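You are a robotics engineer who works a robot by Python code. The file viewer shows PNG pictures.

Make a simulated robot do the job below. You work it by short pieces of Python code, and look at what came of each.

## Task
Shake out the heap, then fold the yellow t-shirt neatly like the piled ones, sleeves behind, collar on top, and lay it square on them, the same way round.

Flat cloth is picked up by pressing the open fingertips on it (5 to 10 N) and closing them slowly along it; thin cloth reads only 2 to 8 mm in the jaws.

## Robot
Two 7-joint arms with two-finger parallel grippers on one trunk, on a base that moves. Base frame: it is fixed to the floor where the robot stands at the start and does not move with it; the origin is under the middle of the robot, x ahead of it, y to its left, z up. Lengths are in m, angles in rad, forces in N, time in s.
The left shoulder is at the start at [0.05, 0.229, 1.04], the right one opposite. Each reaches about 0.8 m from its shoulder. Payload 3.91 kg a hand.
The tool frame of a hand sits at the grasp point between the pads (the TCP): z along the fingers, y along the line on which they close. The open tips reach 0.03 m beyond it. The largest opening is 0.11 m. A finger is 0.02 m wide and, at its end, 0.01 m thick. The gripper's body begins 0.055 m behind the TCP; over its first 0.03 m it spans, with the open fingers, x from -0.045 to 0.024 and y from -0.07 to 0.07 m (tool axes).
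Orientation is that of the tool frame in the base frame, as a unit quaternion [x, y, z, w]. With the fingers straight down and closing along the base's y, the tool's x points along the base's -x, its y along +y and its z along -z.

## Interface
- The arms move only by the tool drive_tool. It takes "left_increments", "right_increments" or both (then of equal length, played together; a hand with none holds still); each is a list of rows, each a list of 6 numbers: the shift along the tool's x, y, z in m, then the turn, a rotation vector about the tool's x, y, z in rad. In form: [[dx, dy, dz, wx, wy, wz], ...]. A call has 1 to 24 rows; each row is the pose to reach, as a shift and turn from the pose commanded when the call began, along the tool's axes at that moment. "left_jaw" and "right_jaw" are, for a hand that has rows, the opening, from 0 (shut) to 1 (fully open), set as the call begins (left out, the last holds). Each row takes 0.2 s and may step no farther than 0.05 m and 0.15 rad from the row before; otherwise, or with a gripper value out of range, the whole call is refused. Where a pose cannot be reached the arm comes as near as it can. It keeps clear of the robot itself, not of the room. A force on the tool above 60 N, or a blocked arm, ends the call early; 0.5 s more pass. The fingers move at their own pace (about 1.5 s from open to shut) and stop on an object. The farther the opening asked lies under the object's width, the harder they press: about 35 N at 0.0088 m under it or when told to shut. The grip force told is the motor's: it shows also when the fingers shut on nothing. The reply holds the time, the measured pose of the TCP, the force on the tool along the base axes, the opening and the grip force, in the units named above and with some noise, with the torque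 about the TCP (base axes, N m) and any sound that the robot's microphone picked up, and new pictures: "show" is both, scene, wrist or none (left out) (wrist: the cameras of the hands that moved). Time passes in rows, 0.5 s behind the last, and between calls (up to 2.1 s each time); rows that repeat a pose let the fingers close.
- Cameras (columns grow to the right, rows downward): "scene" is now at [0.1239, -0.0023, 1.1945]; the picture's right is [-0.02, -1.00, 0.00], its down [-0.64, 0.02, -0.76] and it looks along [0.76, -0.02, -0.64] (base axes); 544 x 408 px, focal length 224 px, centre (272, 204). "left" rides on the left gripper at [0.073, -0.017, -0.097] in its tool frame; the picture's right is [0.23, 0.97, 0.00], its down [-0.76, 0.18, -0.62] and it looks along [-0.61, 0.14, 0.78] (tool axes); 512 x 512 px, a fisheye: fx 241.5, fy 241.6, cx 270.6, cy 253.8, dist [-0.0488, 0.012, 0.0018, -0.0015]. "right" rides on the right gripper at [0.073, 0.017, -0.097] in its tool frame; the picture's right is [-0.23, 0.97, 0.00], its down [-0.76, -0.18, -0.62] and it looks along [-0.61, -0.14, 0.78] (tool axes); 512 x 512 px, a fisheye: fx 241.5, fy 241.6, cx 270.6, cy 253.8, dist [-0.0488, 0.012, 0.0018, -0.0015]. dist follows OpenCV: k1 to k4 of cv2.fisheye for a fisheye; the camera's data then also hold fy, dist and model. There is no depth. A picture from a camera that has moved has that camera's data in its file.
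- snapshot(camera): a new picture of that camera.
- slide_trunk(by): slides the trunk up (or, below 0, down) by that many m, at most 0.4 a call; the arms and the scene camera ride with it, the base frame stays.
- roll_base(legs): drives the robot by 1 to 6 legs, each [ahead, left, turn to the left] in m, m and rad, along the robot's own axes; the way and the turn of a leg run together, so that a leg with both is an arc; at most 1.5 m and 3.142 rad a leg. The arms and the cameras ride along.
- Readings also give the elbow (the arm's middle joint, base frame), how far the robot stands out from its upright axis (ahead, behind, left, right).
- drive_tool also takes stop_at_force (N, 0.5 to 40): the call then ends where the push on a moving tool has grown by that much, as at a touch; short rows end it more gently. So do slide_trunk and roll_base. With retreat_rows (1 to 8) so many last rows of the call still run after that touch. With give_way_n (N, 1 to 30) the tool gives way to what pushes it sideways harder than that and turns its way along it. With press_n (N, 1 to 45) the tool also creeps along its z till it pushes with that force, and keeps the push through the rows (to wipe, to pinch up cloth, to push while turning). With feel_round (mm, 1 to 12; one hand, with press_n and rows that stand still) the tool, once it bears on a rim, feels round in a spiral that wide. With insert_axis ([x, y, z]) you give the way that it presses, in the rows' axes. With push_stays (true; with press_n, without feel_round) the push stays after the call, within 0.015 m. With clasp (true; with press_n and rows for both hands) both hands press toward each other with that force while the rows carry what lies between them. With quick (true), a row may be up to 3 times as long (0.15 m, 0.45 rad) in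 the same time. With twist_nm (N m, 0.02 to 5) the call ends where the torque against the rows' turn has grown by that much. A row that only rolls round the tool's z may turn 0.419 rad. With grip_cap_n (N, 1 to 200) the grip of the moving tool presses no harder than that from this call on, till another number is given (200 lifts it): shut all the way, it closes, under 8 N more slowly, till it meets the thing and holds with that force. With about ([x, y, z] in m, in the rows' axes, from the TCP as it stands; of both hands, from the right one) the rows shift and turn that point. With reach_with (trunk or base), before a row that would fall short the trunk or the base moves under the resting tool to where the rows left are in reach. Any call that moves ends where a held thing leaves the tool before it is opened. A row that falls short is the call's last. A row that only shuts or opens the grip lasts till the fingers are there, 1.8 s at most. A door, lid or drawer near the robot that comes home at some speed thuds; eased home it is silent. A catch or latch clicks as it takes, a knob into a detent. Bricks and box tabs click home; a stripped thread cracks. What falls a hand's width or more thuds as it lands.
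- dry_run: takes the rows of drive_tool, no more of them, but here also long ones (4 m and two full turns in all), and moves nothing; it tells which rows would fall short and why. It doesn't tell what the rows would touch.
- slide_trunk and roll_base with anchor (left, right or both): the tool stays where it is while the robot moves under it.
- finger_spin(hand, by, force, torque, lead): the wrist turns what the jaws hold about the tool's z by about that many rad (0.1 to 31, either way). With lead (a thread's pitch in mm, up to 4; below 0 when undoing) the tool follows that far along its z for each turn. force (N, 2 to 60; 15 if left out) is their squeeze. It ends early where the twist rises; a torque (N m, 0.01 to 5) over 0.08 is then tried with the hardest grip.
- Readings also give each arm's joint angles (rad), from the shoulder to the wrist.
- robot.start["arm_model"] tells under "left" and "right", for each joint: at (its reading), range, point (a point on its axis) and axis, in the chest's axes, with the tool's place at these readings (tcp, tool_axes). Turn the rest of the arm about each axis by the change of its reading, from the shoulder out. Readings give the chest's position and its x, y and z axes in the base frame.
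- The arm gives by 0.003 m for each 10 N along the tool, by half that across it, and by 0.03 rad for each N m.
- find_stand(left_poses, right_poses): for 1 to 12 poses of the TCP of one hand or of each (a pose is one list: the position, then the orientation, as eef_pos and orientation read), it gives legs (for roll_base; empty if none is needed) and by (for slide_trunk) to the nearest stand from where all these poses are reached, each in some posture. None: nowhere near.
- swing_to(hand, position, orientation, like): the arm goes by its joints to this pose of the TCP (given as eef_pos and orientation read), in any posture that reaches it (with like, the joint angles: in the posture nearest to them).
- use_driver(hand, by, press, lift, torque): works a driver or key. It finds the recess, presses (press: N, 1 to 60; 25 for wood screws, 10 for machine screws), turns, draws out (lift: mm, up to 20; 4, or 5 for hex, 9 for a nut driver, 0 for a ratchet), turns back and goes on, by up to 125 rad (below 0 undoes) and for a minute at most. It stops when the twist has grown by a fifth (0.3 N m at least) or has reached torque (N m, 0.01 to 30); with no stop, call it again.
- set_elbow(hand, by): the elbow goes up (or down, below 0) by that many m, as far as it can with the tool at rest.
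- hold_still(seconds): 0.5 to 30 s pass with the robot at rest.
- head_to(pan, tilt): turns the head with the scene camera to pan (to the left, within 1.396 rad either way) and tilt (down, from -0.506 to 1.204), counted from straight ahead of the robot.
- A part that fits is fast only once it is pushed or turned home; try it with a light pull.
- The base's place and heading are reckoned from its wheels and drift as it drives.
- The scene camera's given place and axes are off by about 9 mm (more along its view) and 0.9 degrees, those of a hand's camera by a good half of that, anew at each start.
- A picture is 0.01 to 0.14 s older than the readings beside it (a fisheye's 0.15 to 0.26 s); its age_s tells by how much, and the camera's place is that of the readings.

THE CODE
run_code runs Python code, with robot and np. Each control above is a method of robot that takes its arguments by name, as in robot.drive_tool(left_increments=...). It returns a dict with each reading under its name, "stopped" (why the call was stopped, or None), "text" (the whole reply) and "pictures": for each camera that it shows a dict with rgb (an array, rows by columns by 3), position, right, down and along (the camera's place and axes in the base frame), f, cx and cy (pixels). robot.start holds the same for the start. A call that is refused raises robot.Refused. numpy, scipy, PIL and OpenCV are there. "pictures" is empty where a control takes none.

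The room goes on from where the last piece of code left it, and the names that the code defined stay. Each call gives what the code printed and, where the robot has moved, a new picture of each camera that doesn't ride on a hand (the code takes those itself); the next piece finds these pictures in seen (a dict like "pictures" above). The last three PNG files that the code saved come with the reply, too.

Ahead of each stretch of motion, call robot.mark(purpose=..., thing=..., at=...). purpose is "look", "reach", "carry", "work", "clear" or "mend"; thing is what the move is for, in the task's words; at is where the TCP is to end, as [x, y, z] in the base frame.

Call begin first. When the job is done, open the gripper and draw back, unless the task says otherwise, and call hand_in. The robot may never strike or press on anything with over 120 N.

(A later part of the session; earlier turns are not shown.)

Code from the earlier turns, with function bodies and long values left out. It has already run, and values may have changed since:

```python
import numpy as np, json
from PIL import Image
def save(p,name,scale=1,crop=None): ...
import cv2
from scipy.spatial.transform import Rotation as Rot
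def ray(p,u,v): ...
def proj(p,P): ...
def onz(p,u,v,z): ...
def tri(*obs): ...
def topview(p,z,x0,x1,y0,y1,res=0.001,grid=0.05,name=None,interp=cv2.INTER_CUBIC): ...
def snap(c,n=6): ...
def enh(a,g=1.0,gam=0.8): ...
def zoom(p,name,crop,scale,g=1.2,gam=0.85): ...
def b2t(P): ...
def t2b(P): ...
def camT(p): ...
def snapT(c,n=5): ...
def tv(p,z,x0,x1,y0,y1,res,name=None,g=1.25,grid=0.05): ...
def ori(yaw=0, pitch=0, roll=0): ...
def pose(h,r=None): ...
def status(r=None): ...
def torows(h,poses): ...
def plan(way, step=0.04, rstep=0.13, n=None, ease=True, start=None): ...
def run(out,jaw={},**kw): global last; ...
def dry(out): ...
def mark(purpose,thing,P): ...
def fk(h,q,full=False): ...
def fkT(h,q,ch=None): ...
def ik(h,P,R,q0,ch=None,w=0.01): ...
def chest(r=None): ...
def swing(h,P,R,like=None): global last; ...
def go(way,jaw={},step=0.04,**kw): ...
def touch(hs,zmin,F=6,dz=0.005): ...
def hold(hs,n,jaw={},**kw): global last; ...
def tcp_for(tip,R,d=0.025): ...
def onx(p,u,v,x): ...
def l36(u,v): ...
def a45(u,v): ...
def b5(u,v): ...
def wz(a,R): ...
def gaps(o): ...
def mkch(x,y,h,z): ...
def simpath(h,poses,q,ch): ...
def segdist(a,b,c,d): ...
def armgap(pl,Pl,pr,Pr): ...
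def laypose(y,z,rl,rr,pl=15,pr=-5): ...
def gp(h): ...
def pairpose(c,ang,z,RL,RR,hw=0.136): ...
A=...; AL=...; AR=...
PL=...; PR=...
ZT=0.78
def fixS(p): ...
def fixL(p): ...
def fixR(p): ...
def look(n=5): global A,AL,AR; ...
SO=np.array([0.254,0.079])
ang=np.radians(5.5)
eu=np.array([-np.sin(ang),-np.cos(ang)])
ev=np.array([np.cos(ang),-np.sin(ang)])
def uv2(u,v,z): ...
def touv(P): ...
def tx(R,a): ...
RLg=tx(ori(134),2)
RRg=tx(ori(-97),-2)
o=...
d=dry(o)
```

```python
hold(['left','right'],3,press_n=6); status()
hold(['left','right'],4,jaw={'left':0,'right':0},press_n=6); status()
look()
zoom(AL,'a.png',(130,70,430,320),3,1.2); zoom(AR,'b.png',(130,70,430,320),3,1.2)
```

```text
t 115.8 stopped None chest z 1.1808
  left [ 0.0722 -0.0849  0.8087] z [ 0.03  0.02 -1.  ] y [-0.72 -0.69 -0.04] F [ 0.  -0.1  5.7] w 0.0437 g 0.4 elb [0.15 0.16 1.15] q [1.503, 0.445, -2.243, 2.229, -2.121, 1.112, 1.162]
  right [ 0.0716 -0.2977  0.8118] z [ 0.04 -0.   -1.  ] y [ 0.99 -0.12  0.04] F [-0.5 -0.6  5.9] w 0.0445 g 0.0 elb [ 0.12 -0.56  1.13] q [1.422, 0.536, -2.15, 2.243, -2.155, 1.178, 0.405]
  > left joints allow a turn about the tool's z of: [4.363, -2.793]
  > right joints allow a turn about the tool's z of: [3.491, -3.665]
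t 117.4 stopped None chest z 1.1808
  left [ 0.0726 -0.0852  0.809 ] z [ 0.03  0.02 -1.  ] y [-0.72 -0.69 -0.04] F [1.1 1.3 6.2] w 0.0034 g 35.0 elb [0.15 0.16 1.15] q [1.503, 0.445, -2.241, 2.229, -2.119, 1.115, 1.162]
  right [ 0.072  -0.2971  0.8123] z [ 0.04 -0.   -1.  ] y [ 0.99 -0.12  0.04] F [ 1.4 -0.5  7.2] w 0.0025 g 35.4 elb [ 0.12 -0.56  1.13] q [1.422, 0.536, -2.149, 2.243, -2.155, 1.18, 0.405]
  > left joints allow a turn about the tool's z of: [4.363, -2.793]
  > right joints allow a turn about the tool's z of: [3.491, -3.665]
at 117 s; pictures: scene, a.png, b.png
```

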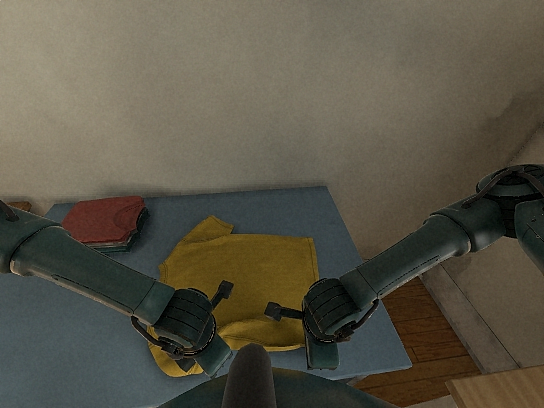

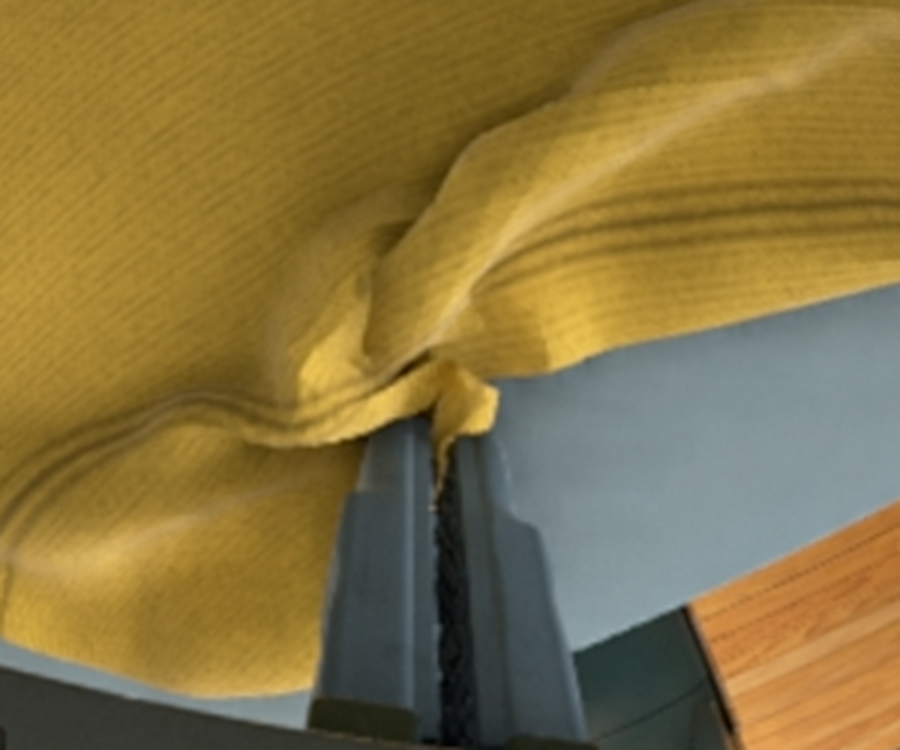

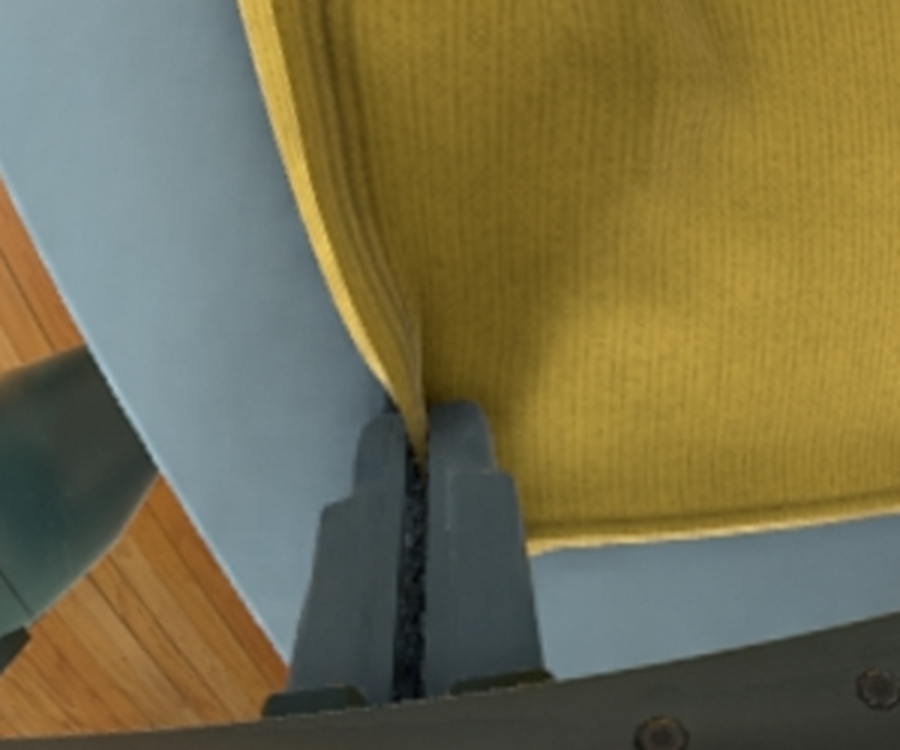

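```python
SO=SO+np.array([-0.008,0.0])
def tipp(u,v,z,R): return (tcp_for(uv2(u,v,z),R,0.03),R)
o=plan({'left':[tipp(0.172,-0.178,0.805,tx(ori(126),0)),tipp(0.162,-0.180,0.835,ori(116)),tipp(0.162,-0.160,0.858,ori(108))],
        'right':[tipp(0.402,-0.138,0.792,ori(-97)),tipp(0.410,-0.133,0.805,ori(-96)),tipp(0.410,-0.122,0.817,ori(-96))]},step=0.018); d=dry(o)
if 'every row' in d['text']:
    mark('work','fold the near side of the yellow t-shirt in',o['left'][-1][0])
    run(o); status()
    look()
    zoom(AL,'a.png',(0,0,512,340),2.2,1.2); zoom(AR,'b.png',(0,0,512,340),2.2,1.2)
    tv(A,ZT+0.004,-0.02,0.55,-0.5,0.15,0.0006,'c.png',1.6)
```

```text
dry(6 rows): every row is in reach
t 119.7 stopped None chest z 1.1766
  left [ 0.0715 -0.0655  0.8857] z [-0.   -0.01 -1.  ] y [-0.95 -0.31  0.  ] F [ 0.2 -0.4 -0.2] w 0.0034 g 34.7 elb [0.13 0.19 1.23] q [1.798, 0.557, -2.238, 2.402, -1.854, 1.059, 0.614]
  right [ 0.0849 -0.3176  0.8456] z [-0.01 -0.   -1.  ] y [ 0.99 -0.1  -0.01] F [ 0.2  0.  -0.1] w 0.0025 g 34.7 elb [ 0.11 -0.59  1.16] q [1.541, 0.641, -2.114, 2.288, -1.976, 1.175, 0.248]
  > left joints allow a turn about the tool's z of: [3.665, -2.443]
  > right joints allow a turn about the tool's z of: [2.967, -3.491]
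at 120 s; pictures: scene, a.png, b.png, c.png
```

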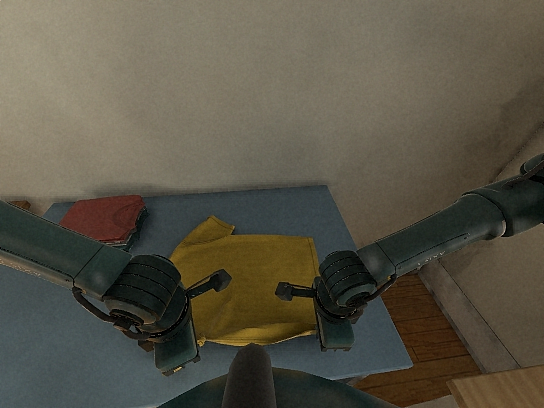

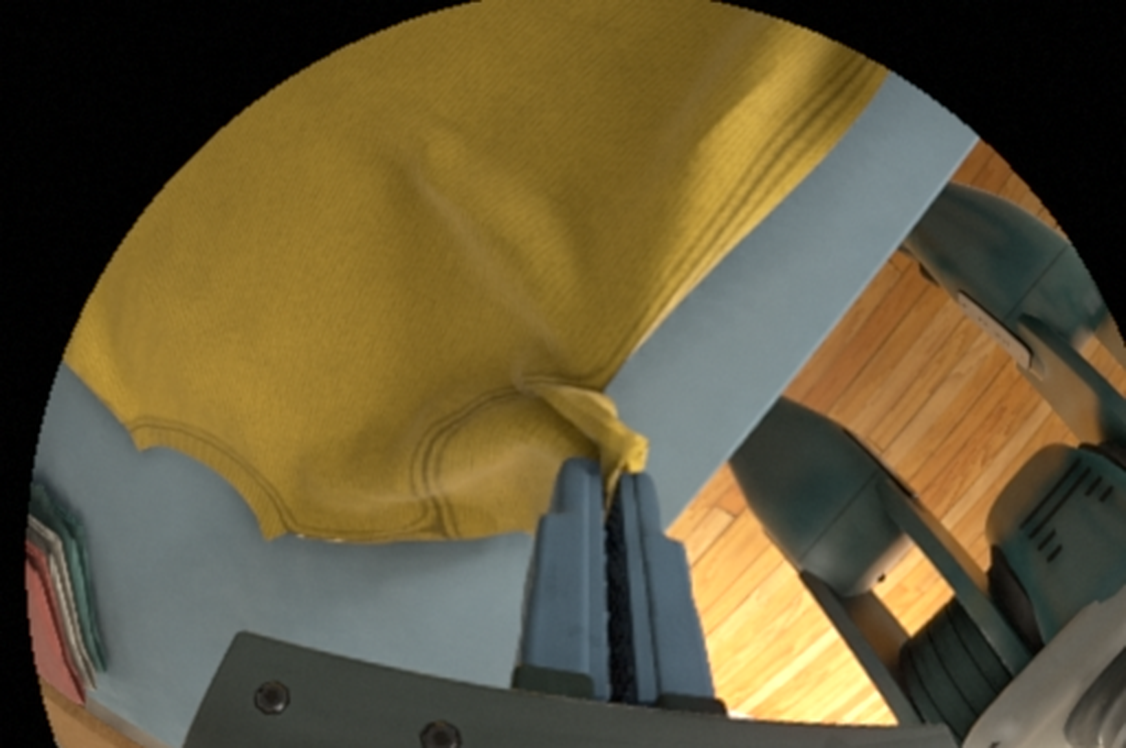

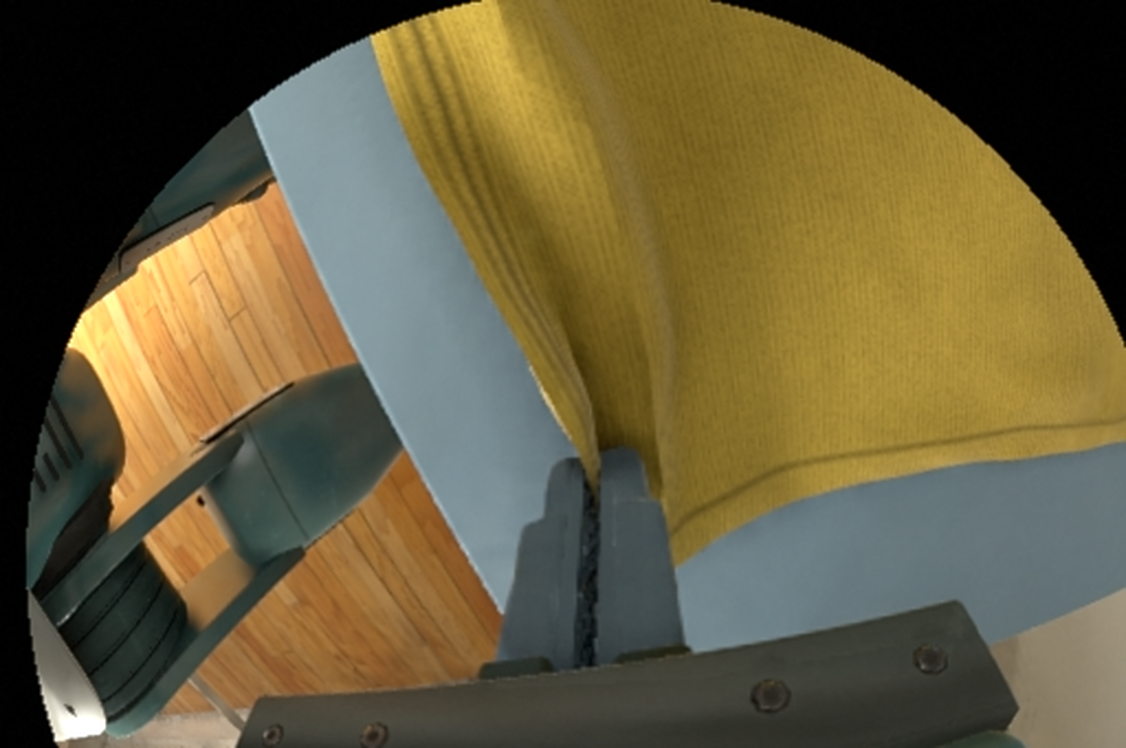

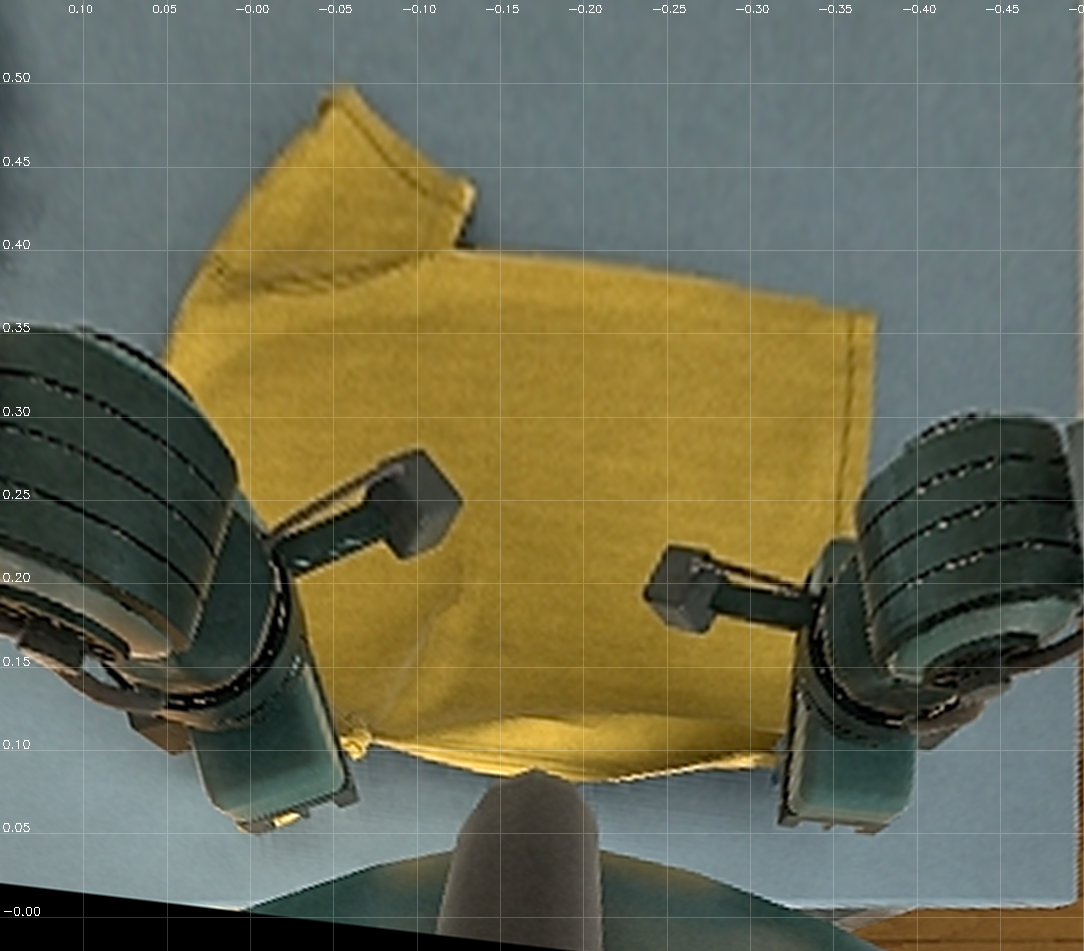

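```python
SO=np.array([0.239,0.071])
o=plan({'left':[tipp(0.150,-0.122,0.875,ori(97)),tipp(0.148,-0.085,0.880,ori(85)),tipp(0.148,-0.040,0.865,ori(72)),tipp(0.150,-0.008,0.830,ori(60))],
        'right':[tipp(0.410,-0.103,0.827,ori(-96)),tipp(0.413,-0.085,0.830,ori(-96)),tipp(0.413,-0.064,0.822,ori(-96)),tipp(0.413,-0.050,0.808,ori(-96))]},step=0.02); d=dry(o)
if 'every row' in d['text']:
    mark('work','fold the near side of the yellow t-shirt in',o['left'][-1][0])
    run(o); status()
    look()
    zoom(AL,'a.png',(0,0,512,340),2.2,1.2); zoom(AR,'b.png',(0,0,512,340),2.2,1.2)
    tv(A,ZT+0.004,-0.02,0.55,-0.5,0.15,0.0006,'c.png',1.6)
```

```text
dry(9 rows): every row is in reach
t 125.1 stopped None chest z 1.1786
  left [ 0.2162 -0.0781  0.8603] z [ 0.  0. -1.] y [-0.87  0.5   0.  ] F [-0.1 -0.4 -0.1] w 0.0034 g 34.9 elb [0.15 0.16 1.21] q [1.737, 0.468, -2.204, 1.862, -1.587, 1.0, -0.726]
  right [ 0.1493 -0.3356  0.838 ] z [ 0. -0. -1.] y [ 0.99 -0.1   0.  ] F [ 0.  -0.2  0.5] w 0.0025 g 34.6 elb [ 0.1  -0.6   1.16] q [1.552, 0.677, -2.093, 2.087, -1.871, 1.121, 0.0]
  > left joints allow a turn about the tool's z of: [2.269, -3.665]
  > right joints allow a turn about the tool's z of: [3.142, -2.967]
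at 125 s; pictures: scene, a.png, b.png, c.png
```

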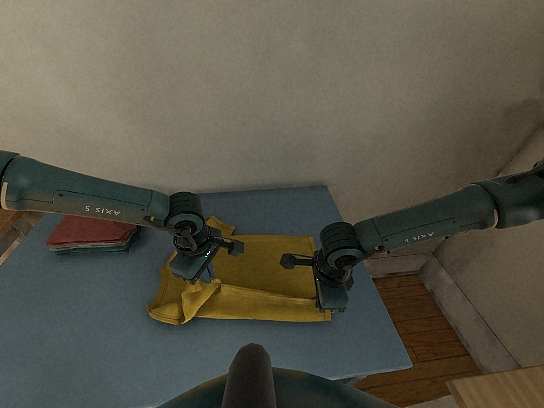

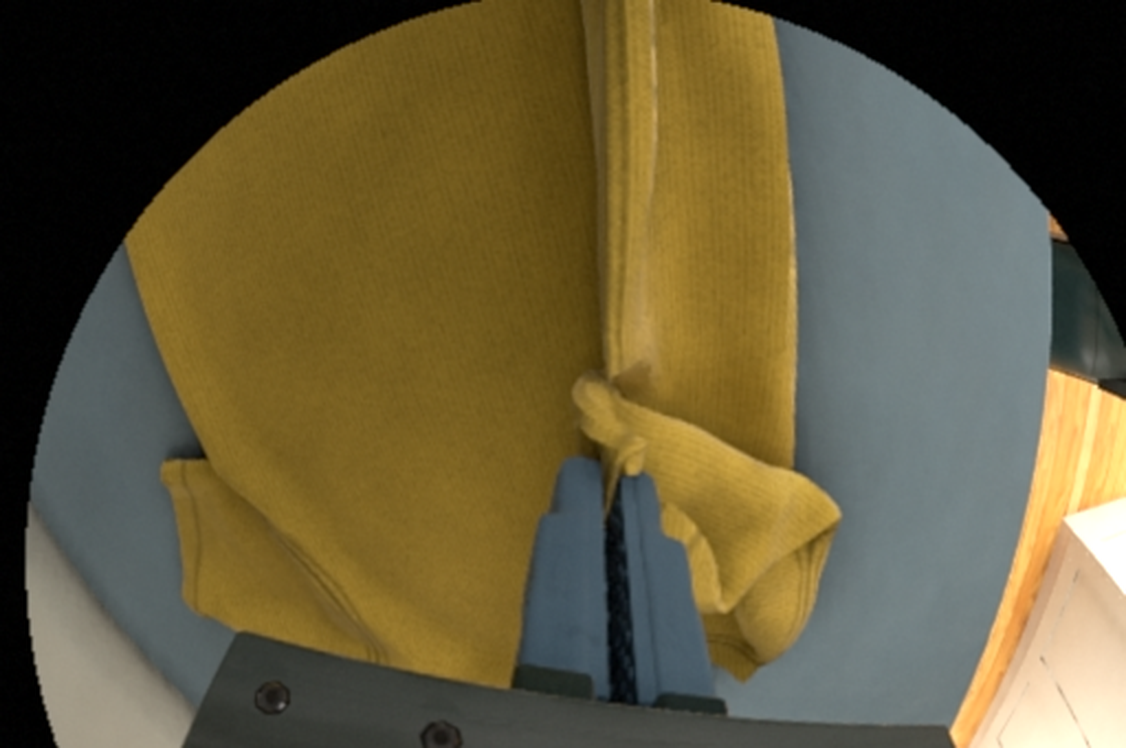

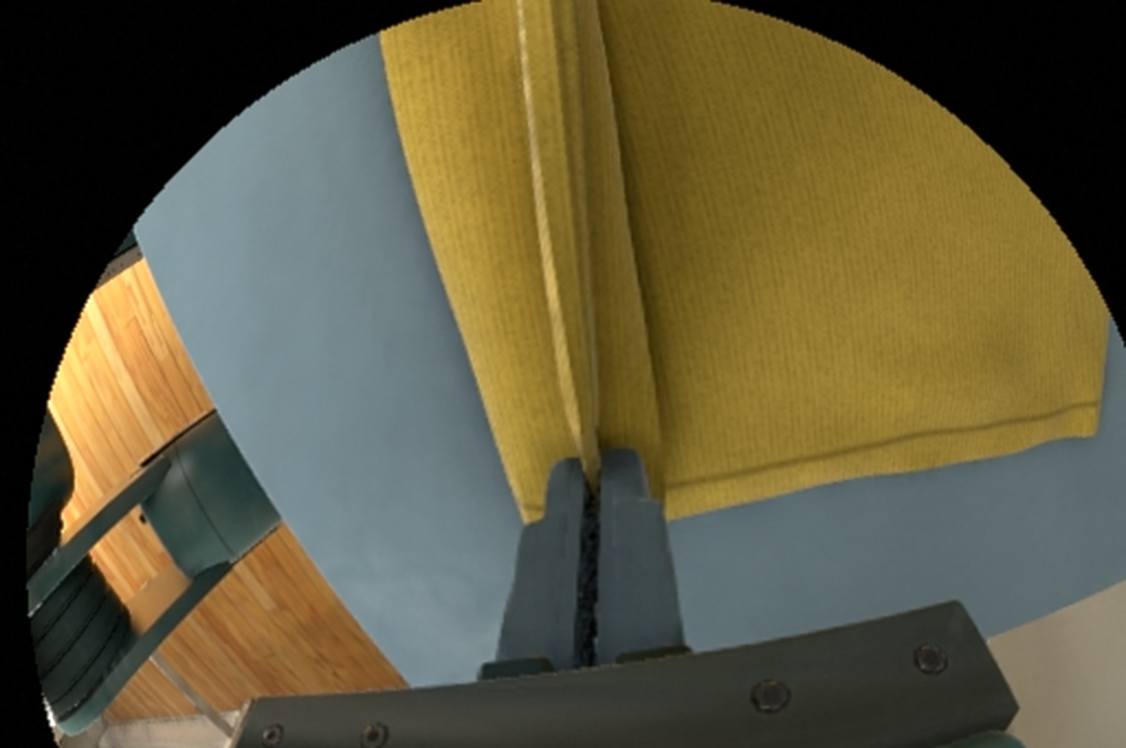

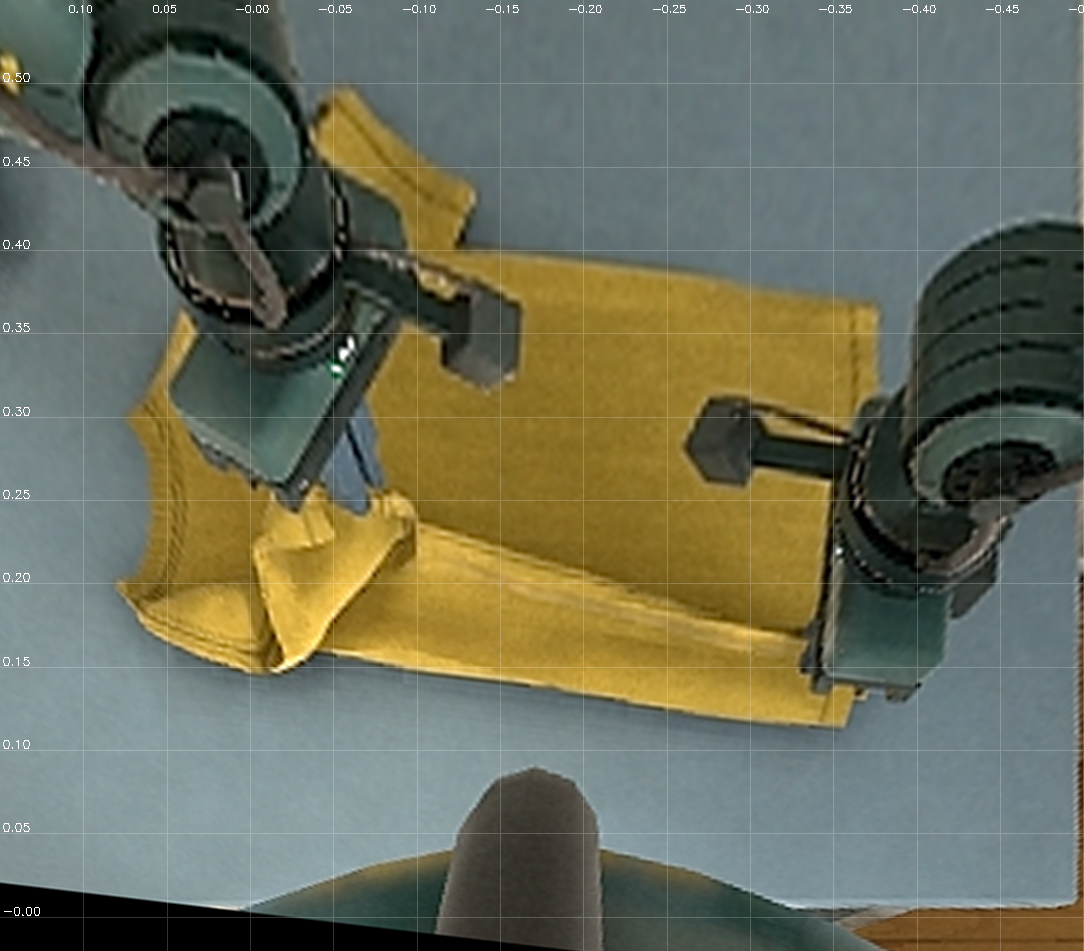

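```python
def uvview(p,z,name,u0=-0.05,u1=0.5,v0=-0.2,v1=0.28,res=0.0005,g=1.3,lines=(-0.09,0.09),grid=0.05):
    us=np.arange(u0,u1,res); vs=np.arange(v1,v0,-res); U,V=np.meshgrid(us,vs)
    P=np.stack([SO[0]+U*eu[0]+V*ev[0],SO[1]+U*eu[1]+V*ev[1],np.full_like(U,z)],-1)
    uv=proj(p,P).astype(np.float32)
    im=np.ascontiguousarray(cv2.remap(enh(p['rgb'],g,0.85).astype(np.uint8),uv[...,0],uv[...,1],cv2.INTER_CUBIC)); ov=im.copy()
    for u in np.arange(np.ceil(u0/grid)*grid,u1,grid):
        c=int(round((u-u0)/res)); cv2.line(ov,(c,0),(c,im.shape[0]),(255,255,255),1); cv2.putText(im,'%.2f'%u,(c-15,12),0,0.4,(255,255,255),1)
    for v in np.arange(np.ceil(v0/grid)*grid,v1,grid):
        r=int(round((v1-v)/res)); cv2.line(ov,(0,r),(im.shape[1],r),(255,255,255),1); cv2.putText(im,'%.2f'%v,(2,r-2),0,0.4,(255,255,255),1)
    im=cv2.addWeighted(im,0.8,ov,0.2,0)
    for v in lines:
        r=int(round((v1-v)/res))
        for c in range(0,im.shape[1],16): cv2.line(im,(c,r),(c+5,r),(255,0,0),1)
    if name: Image.fromarray(im).save(name)
    return im
uvview(AL,0.786,'a.png'); uvview(AR,0.786,'b.png'); zoom(A,'c.png',(135,240,265,340),8,1.7)
```

```text
at 125 s; pictures: a.png, b.png, c.png
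```

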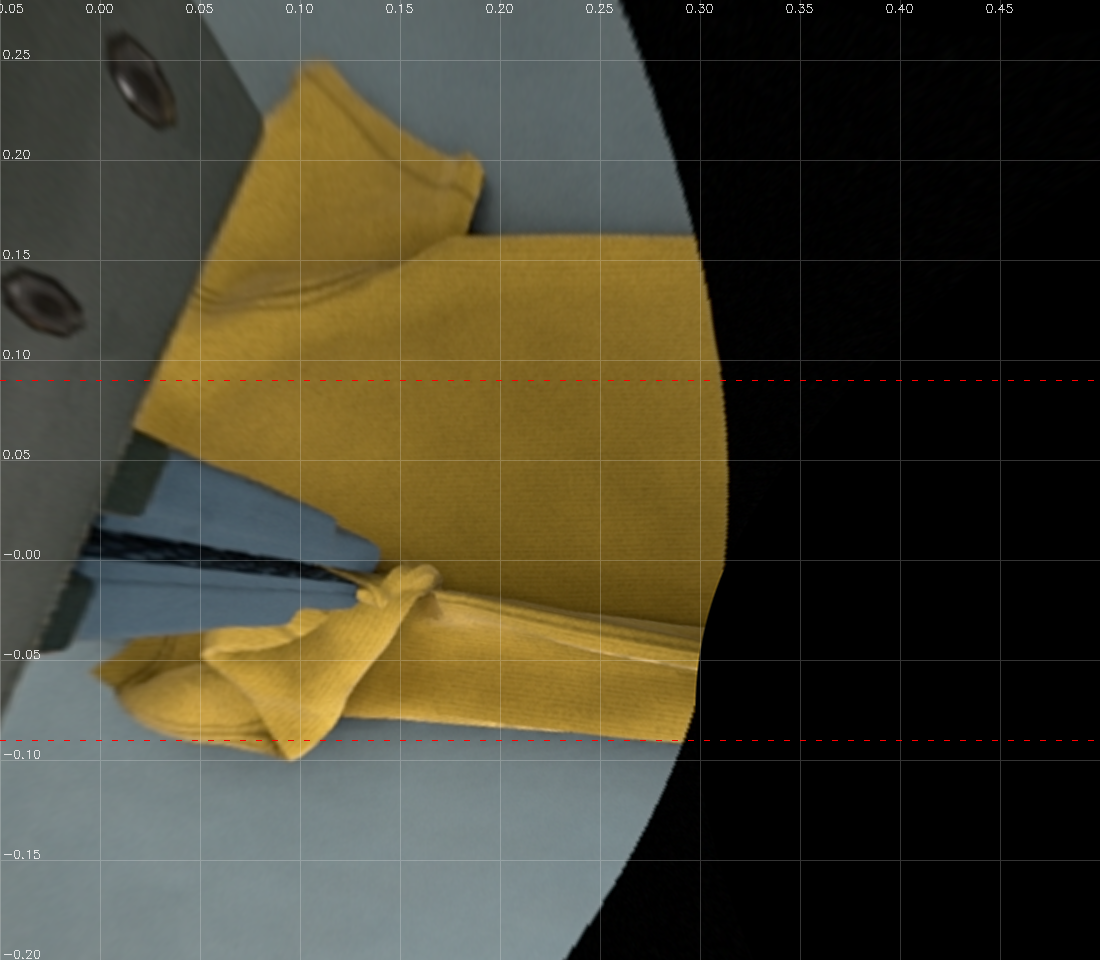

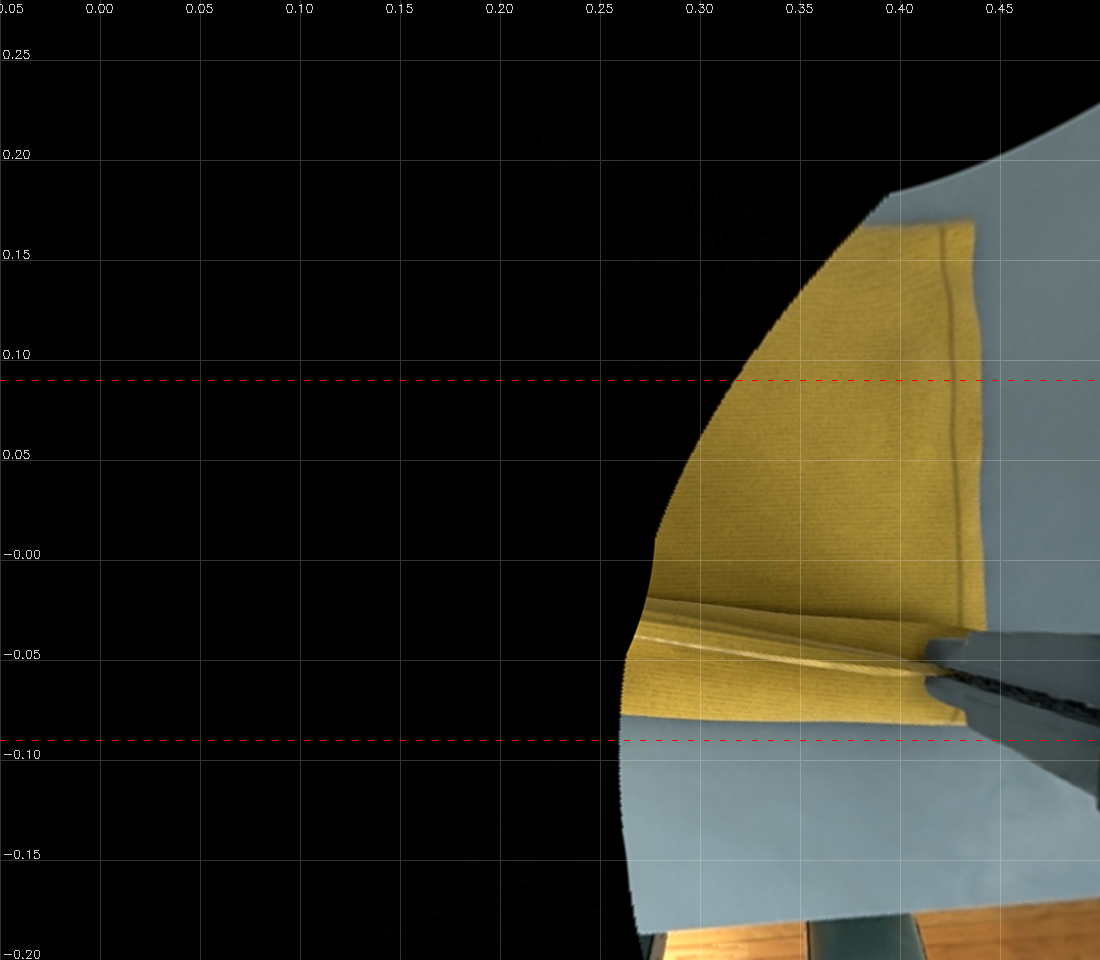

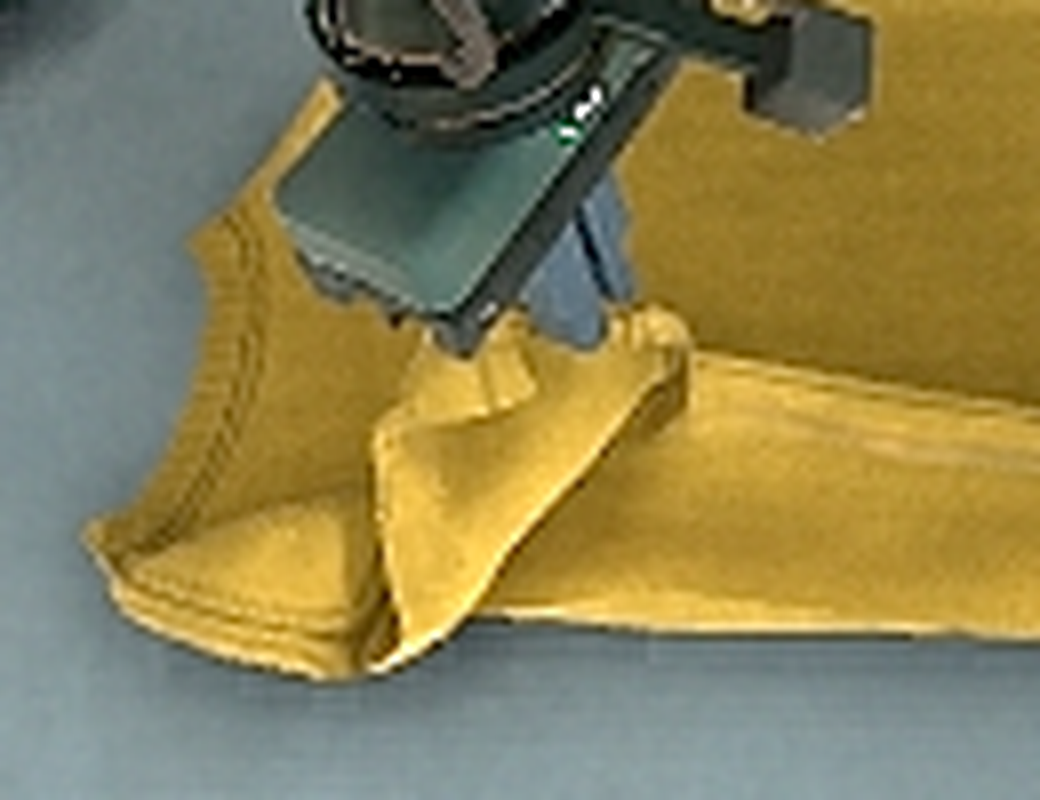

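```python
o=plan({'left':[tipp(0.158,0.0,0.812,ori(60)),tipp(0.160,0.002,0.797,ori(60))],
        'right':[tipp(0.413,-0.046,0.799,ori(-96)),tipp(0.413,-0.044,0.791,ori(-96))]},step=0.012)
run(o); status()
mark('reach','the near sleeve of the yellow t-shirt',uv2(0.08,-0.04,0.9))
hold(['left'],1,jaw={'left':0.22})
go({'left':[tipp(0.158,0.002,0.84,ori(62)),tipp(0.07,-0.045,0.885,ori(84.5))]},step=0.03); status()
look()
uvview(AL,0.79,'a.png',u0=-0.04,u1=0.26,v0=-0.15,v1=0.1,res=0.00028,grid=0.02); zoom(A,'c.png',(135,240,265,340),8,1.7); zoom(AL,'b.png',(100,20,450,320),3,1.2)
```

```text
t 126.4 stopped None chest z 1.1784
  left [ 0.2259 -0.0888  0.8271] z [-0. -0. -1.] y [-0.87  0.5  -0.  ] F [-0.1 -0.3  0.1] w 0.0034 g 35.0 elb [0.15 0.15 1.19] q [1.651, 0.412, -2.21, 1.761, -1.613, 0.958, -0.74]
  right [ 0.1558 -0.3365  0.821 ] z [ 0. -0. -1.] y [ 0.99 -0.1   0.  ] F [0.  0.  0.9] w 0.0025 g 34.7 elb [ 0.11 -0.59  1.16] q [1.532, 0.653, -2.122, 2.035, -1.885, 1.079, -0.014]
  > left joints allow a turn about the tool's z of: [2.269, -3.665]
  > right joints allow a turn about the tool's z of: [3.142, -2.967]
t 129.0 stopped None chest z 1.1775
  left [0.1875 0.0057 0.9156] z [-0. -0. -1.] y [-1.    0.09  0.  ] F [-0.1 -0.  -0.6] w 0.0244 g 0.0 elb [0.08 0.26 1.24] q [1.892, 0.819, -2.21, 2.107, -1.576, 1.115, -0.429]
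  right [ 0.1558 -0.3367  0.8211] z [ 0.  0. -1.] y [ 0.99 -0.1   0.  ] F [0.  0.  0.8] w 0.0025 g 35.1 elb [ 0.11 -0.59  1.16] q [1.534, 0.653, -2.122, 2.037, -1.883, 1.08, -0.014]
  > left joints allow a turn about the tool's z of: [2.443, -3.316]
at 129 s; pictures: scene, a.png, c.png, b.png
```

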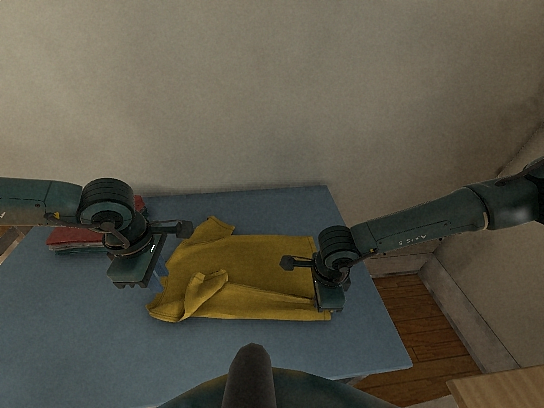

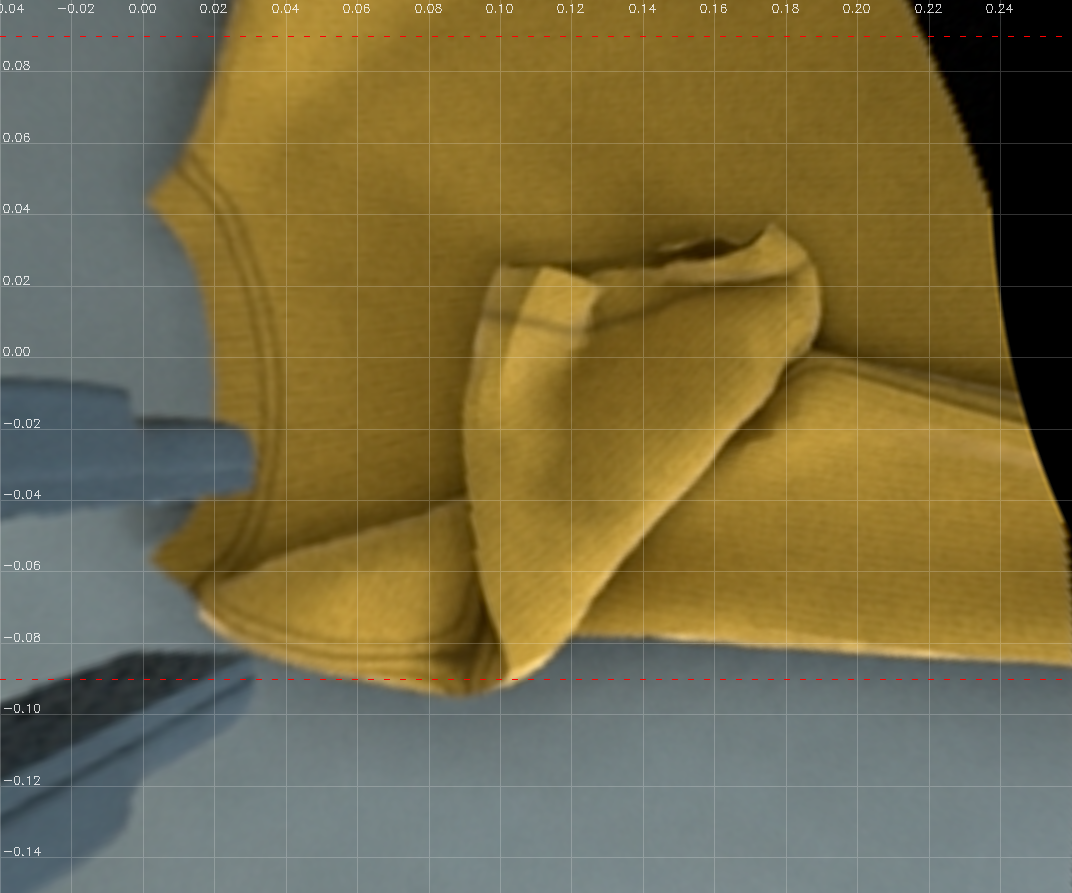

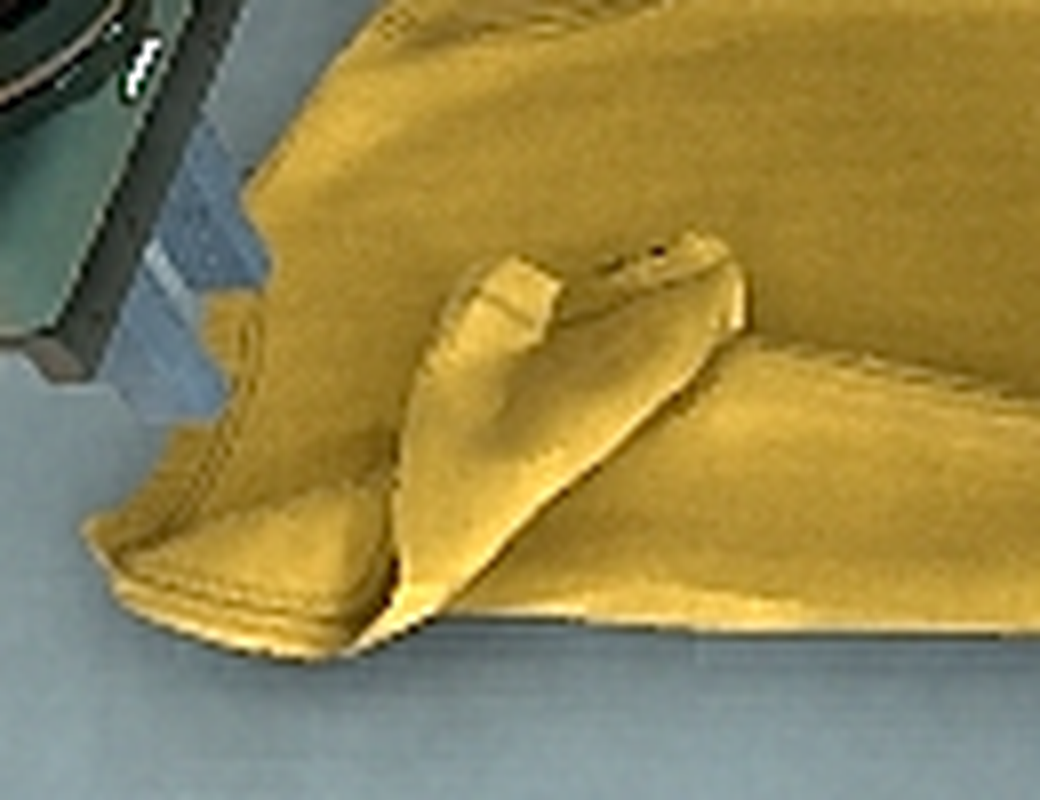

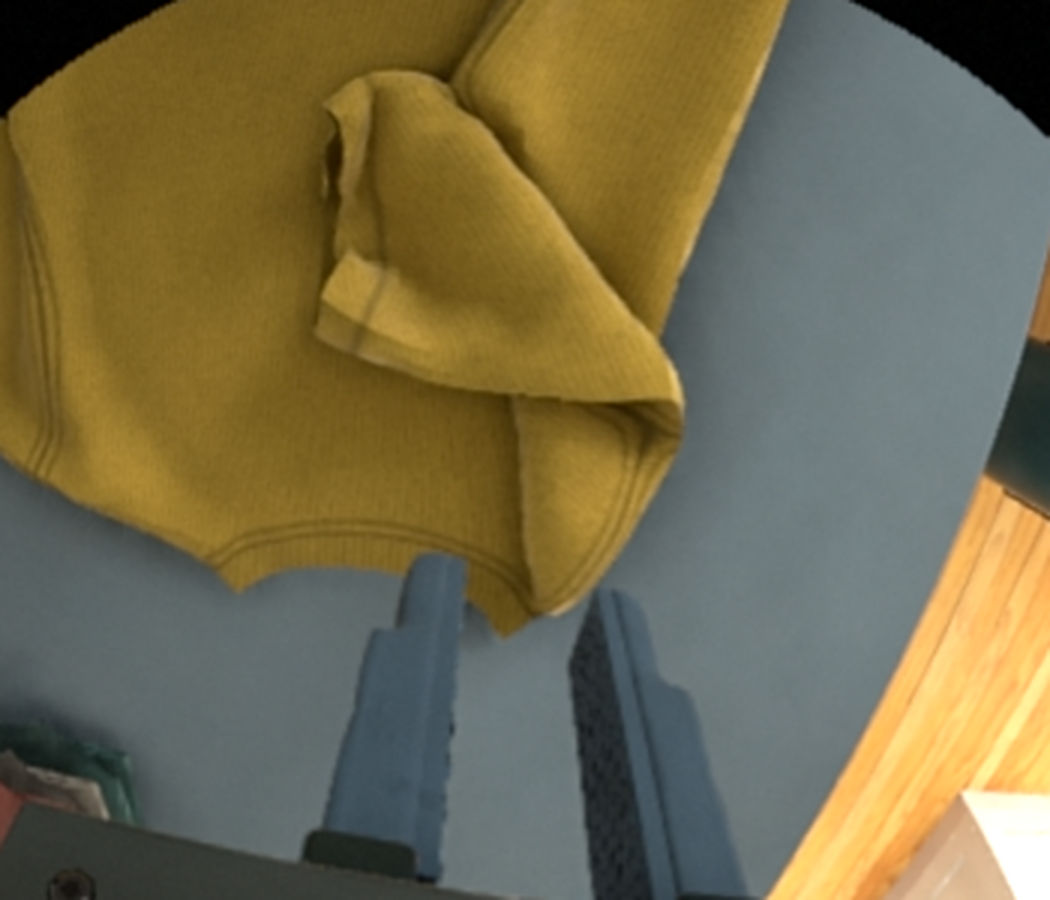

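```python
def TU(*obs):
    X,e=tri(*obs); return (touv(X),round(X[2],4),e)
def c8(u,v): return (135+u/8-0.5,240+v/8-0.5)
def b3(u,v): return (100+u/3-0.5,20+v/3-0.5)
print('junction',TU((AL,*b3(660,438)),(A,*c8(350,642))))
print('collar tip near',TU((AL,*b3(505,637)),(A,*c8(82,525))))
print('collar tip far',TU((AL,*b3(240,592)),(A,*c8(243,200))))
print('cuff low',TU((AL,*b3(325,105)),(A,*c8(690,232))))
print('cuff top',TU((AL,*b3(350,255)),(A,*c8(560,285))))
print('seam start',TU((AL,*b3(545,610)),(A,*c8(115,580))))
print('sleeve corner',TU((AL,*b3(682,402)),(A,*c8(405,600))))
```

```text
junction (array([ 0.0928, -0.0835]), np.float64(0.8056), [0.0002, 0.0002])
collar tip near (array([ 0.0138, -0.0536]), np.float64(0.8137), [0.0032, 0.0032])
collar tip far (array([0.052 , 0.0174]), np.float64(0.8706), [0.0002, 0.0002])
cuff low (array([0.1723, 0.029 ]), np.float64(0.826), [0.0033, 0.0033])
cuff top (array([0.132 , 0.0143]), np.float64(0.8219), [0.0038, 0.0038])
seam start (array([ 0.0234, -0.0654]), np.float64(0.8054), [0.0021, 0.0021])
sleeve corner (array([ 0.1106, -0.0805]), np.float64(0.8248), [0.0018, 0.0018])
at 129 s; pictures: none, as the robot has not moved
```

```python
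RLg=tx(ori(75),7)
mark('reach','the near shoulder of the yellow t-shirt',uv2(0.074,-0.089,0.82))
go({'left':[tipp(0.074,-0.089,0.83,RLg),tipp(0.074,-0.089,0.803,RLg)]},jaw={'left':0.36},step=0.025)
r=touch(['left'],0.812,F=2,dz=0.004); status()
look()
zoom(AL,'b.png',(100,20,450,320),3,1.2);zoom(A,'c.png',(135,240,265,340),8,1.7)
```

```text
t 131.8 stopped None chest z 1.1773
  left [0.1396 0.0071 0.8124] z [ 0.12 -0.03 -0.99] y [-0.96  0.26 -0.12] F [-0.2  0.1  0.7] w 0.0392 g 0.1 elb [0.07 0.27 1.15] q [1.494, 0.887, -2.176, 2.201, -2.176, 1.047, -0.302]
  right [ 0.1558 -0.3365  0.8211] z [ 0. -0. -1.] y [ 0.99 -0.1   0.  ] F [0.1 0.  0.6] w 0.0025 g 34.5 elb [ 0.11 -0.59  1.16] q [1.536, 0.653, -2.122, 2.039, -1.883, 1.08, -0.014]
  > left joints allow a turn about the tool's z of: [2.793, -3.491]
at 132 s; pictures: scene, b.png, c.png
```

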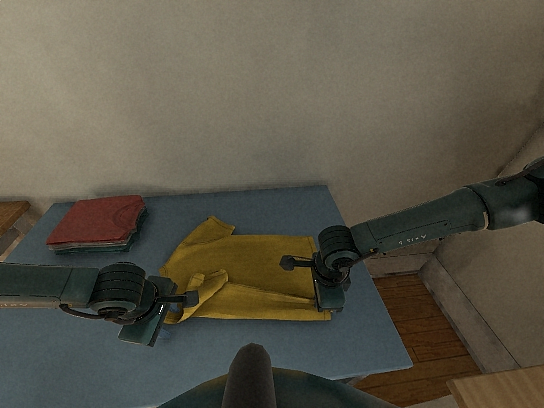

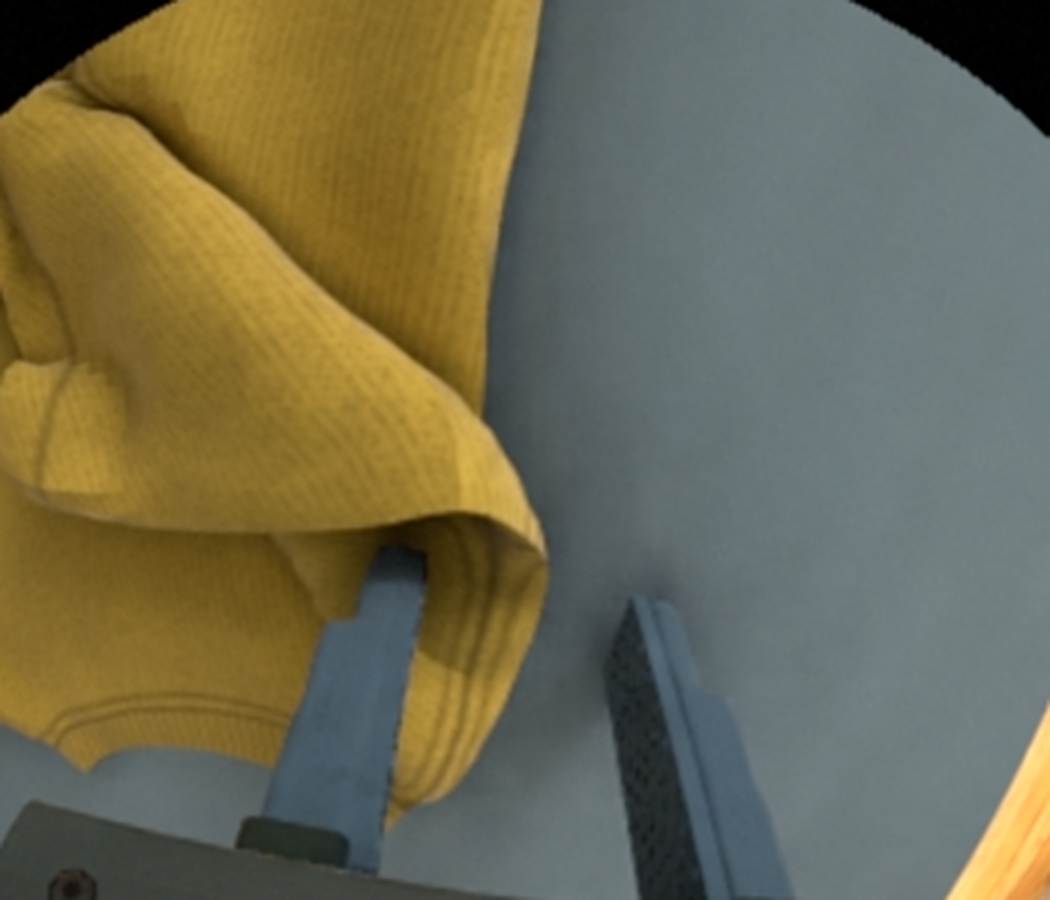

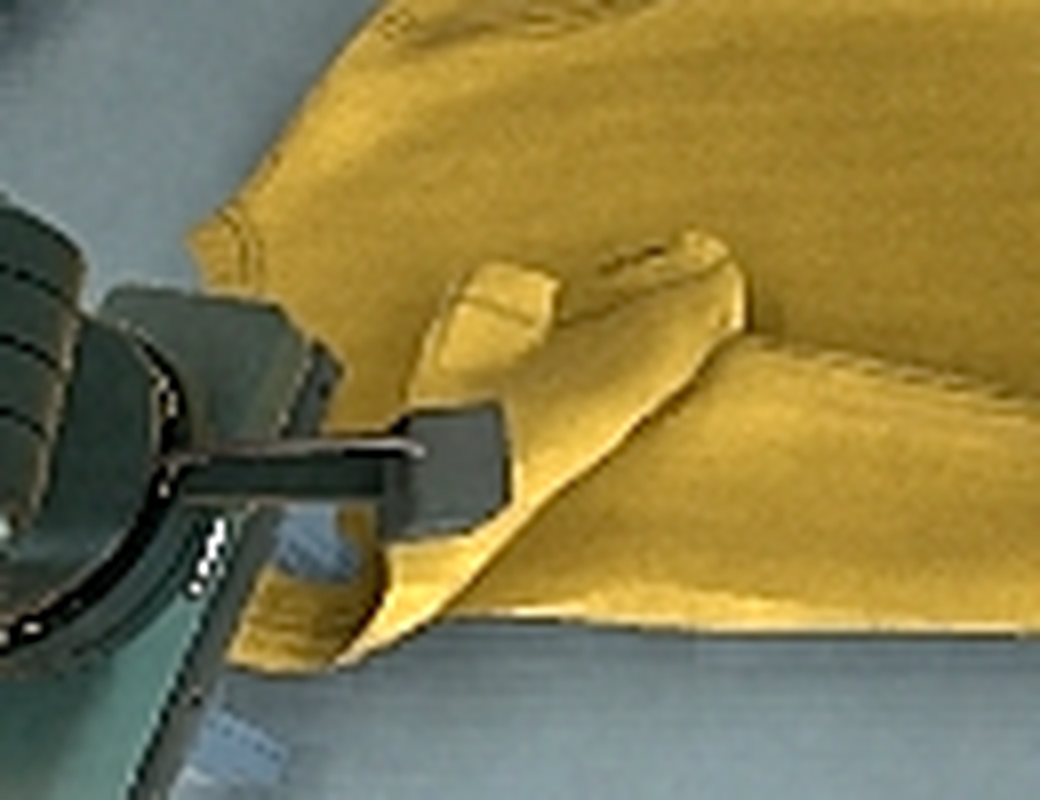

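```python
mark('work','fold the near shoulder of the yellow t-shirt in',uv2(0.04,-0.09,0.86))
last=robot.drive_tool(left_increments=[[0,-0.004,-0.0005,0,0,0],[0,-0.007,-0.001,0,0,0],[0,-0.007,-0.001,0,0,0],[0,-0.007,-0.001,0,0,0]],left_jaw=0.0); status()
if last['left_width']>0.0012:
    go({'left':[tipp(0.066,-0.092,0.805,ori(85)),tipp(0.05,-0.100,0.822,ori(105))]},step=0.012); status()
look()
zoom(AL,'b.png',(100,20,450,320),3,1.2);zoom(A,'c.png',(135,240,265,340),8,1.7)
```

```text
t 132.8 stopped None chest z 1.1772
  left [0.1465 0.0056 0.8137] z [ 0.12 -0.03 -0.99] y [-0.96  0.26 -0.12] F [-0.3 -0.2 -0.1] w 0.0022 g 34.9 elb [0.07 0.27 1.15] q [1.499, 0.878, -2.166, 2.182, -2.154, 1.045, -0.319]
  right [ 0.1558 -0.3365  0.8211] z [ 0. -0. -1.] y [ 0.99 -0.1   0.  ] F [0.2 0.  0.7] w 0.0025 g 35.0 elb [ 0.11 -0.59  1.16] q [1.536, 0.653, -2.122, 2.039, -1.883, 1.08, -0.014]
  > left joints allow a turn about the tool's z of: [2.793, -3.665]
t 134.5 stopped None chest z 1.1777
  left [0.1347 0.031  0.8518] z [ 0. -0. -1.] y [-0.96 -0.26 -0.  ] F [ 0.1 -0.9 -0.4] w 0.0022 g 35.3 elb [0.05 0.29 1.17] q [1.569, 0.997, -2.098, 2.231, -1.918, 1.159, 0.019]
  right [ 0.1558 -0.3364  0.8209] z [ 0. -0. -1.] y [ 0.99 -0.1   0.  ] F [0.4 0.3 0.6] w 0.0025 g 34.4 elb [ 0.11 -0.59  1.16] q [1.534, 0.653, -2.122, 2.037, -1.885, 1.079, -0.014]
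  > left joints allow a turn about the tool's z of: [3.142, -2.967]
at 135 s; pictures: scene, b.png, c.png
```

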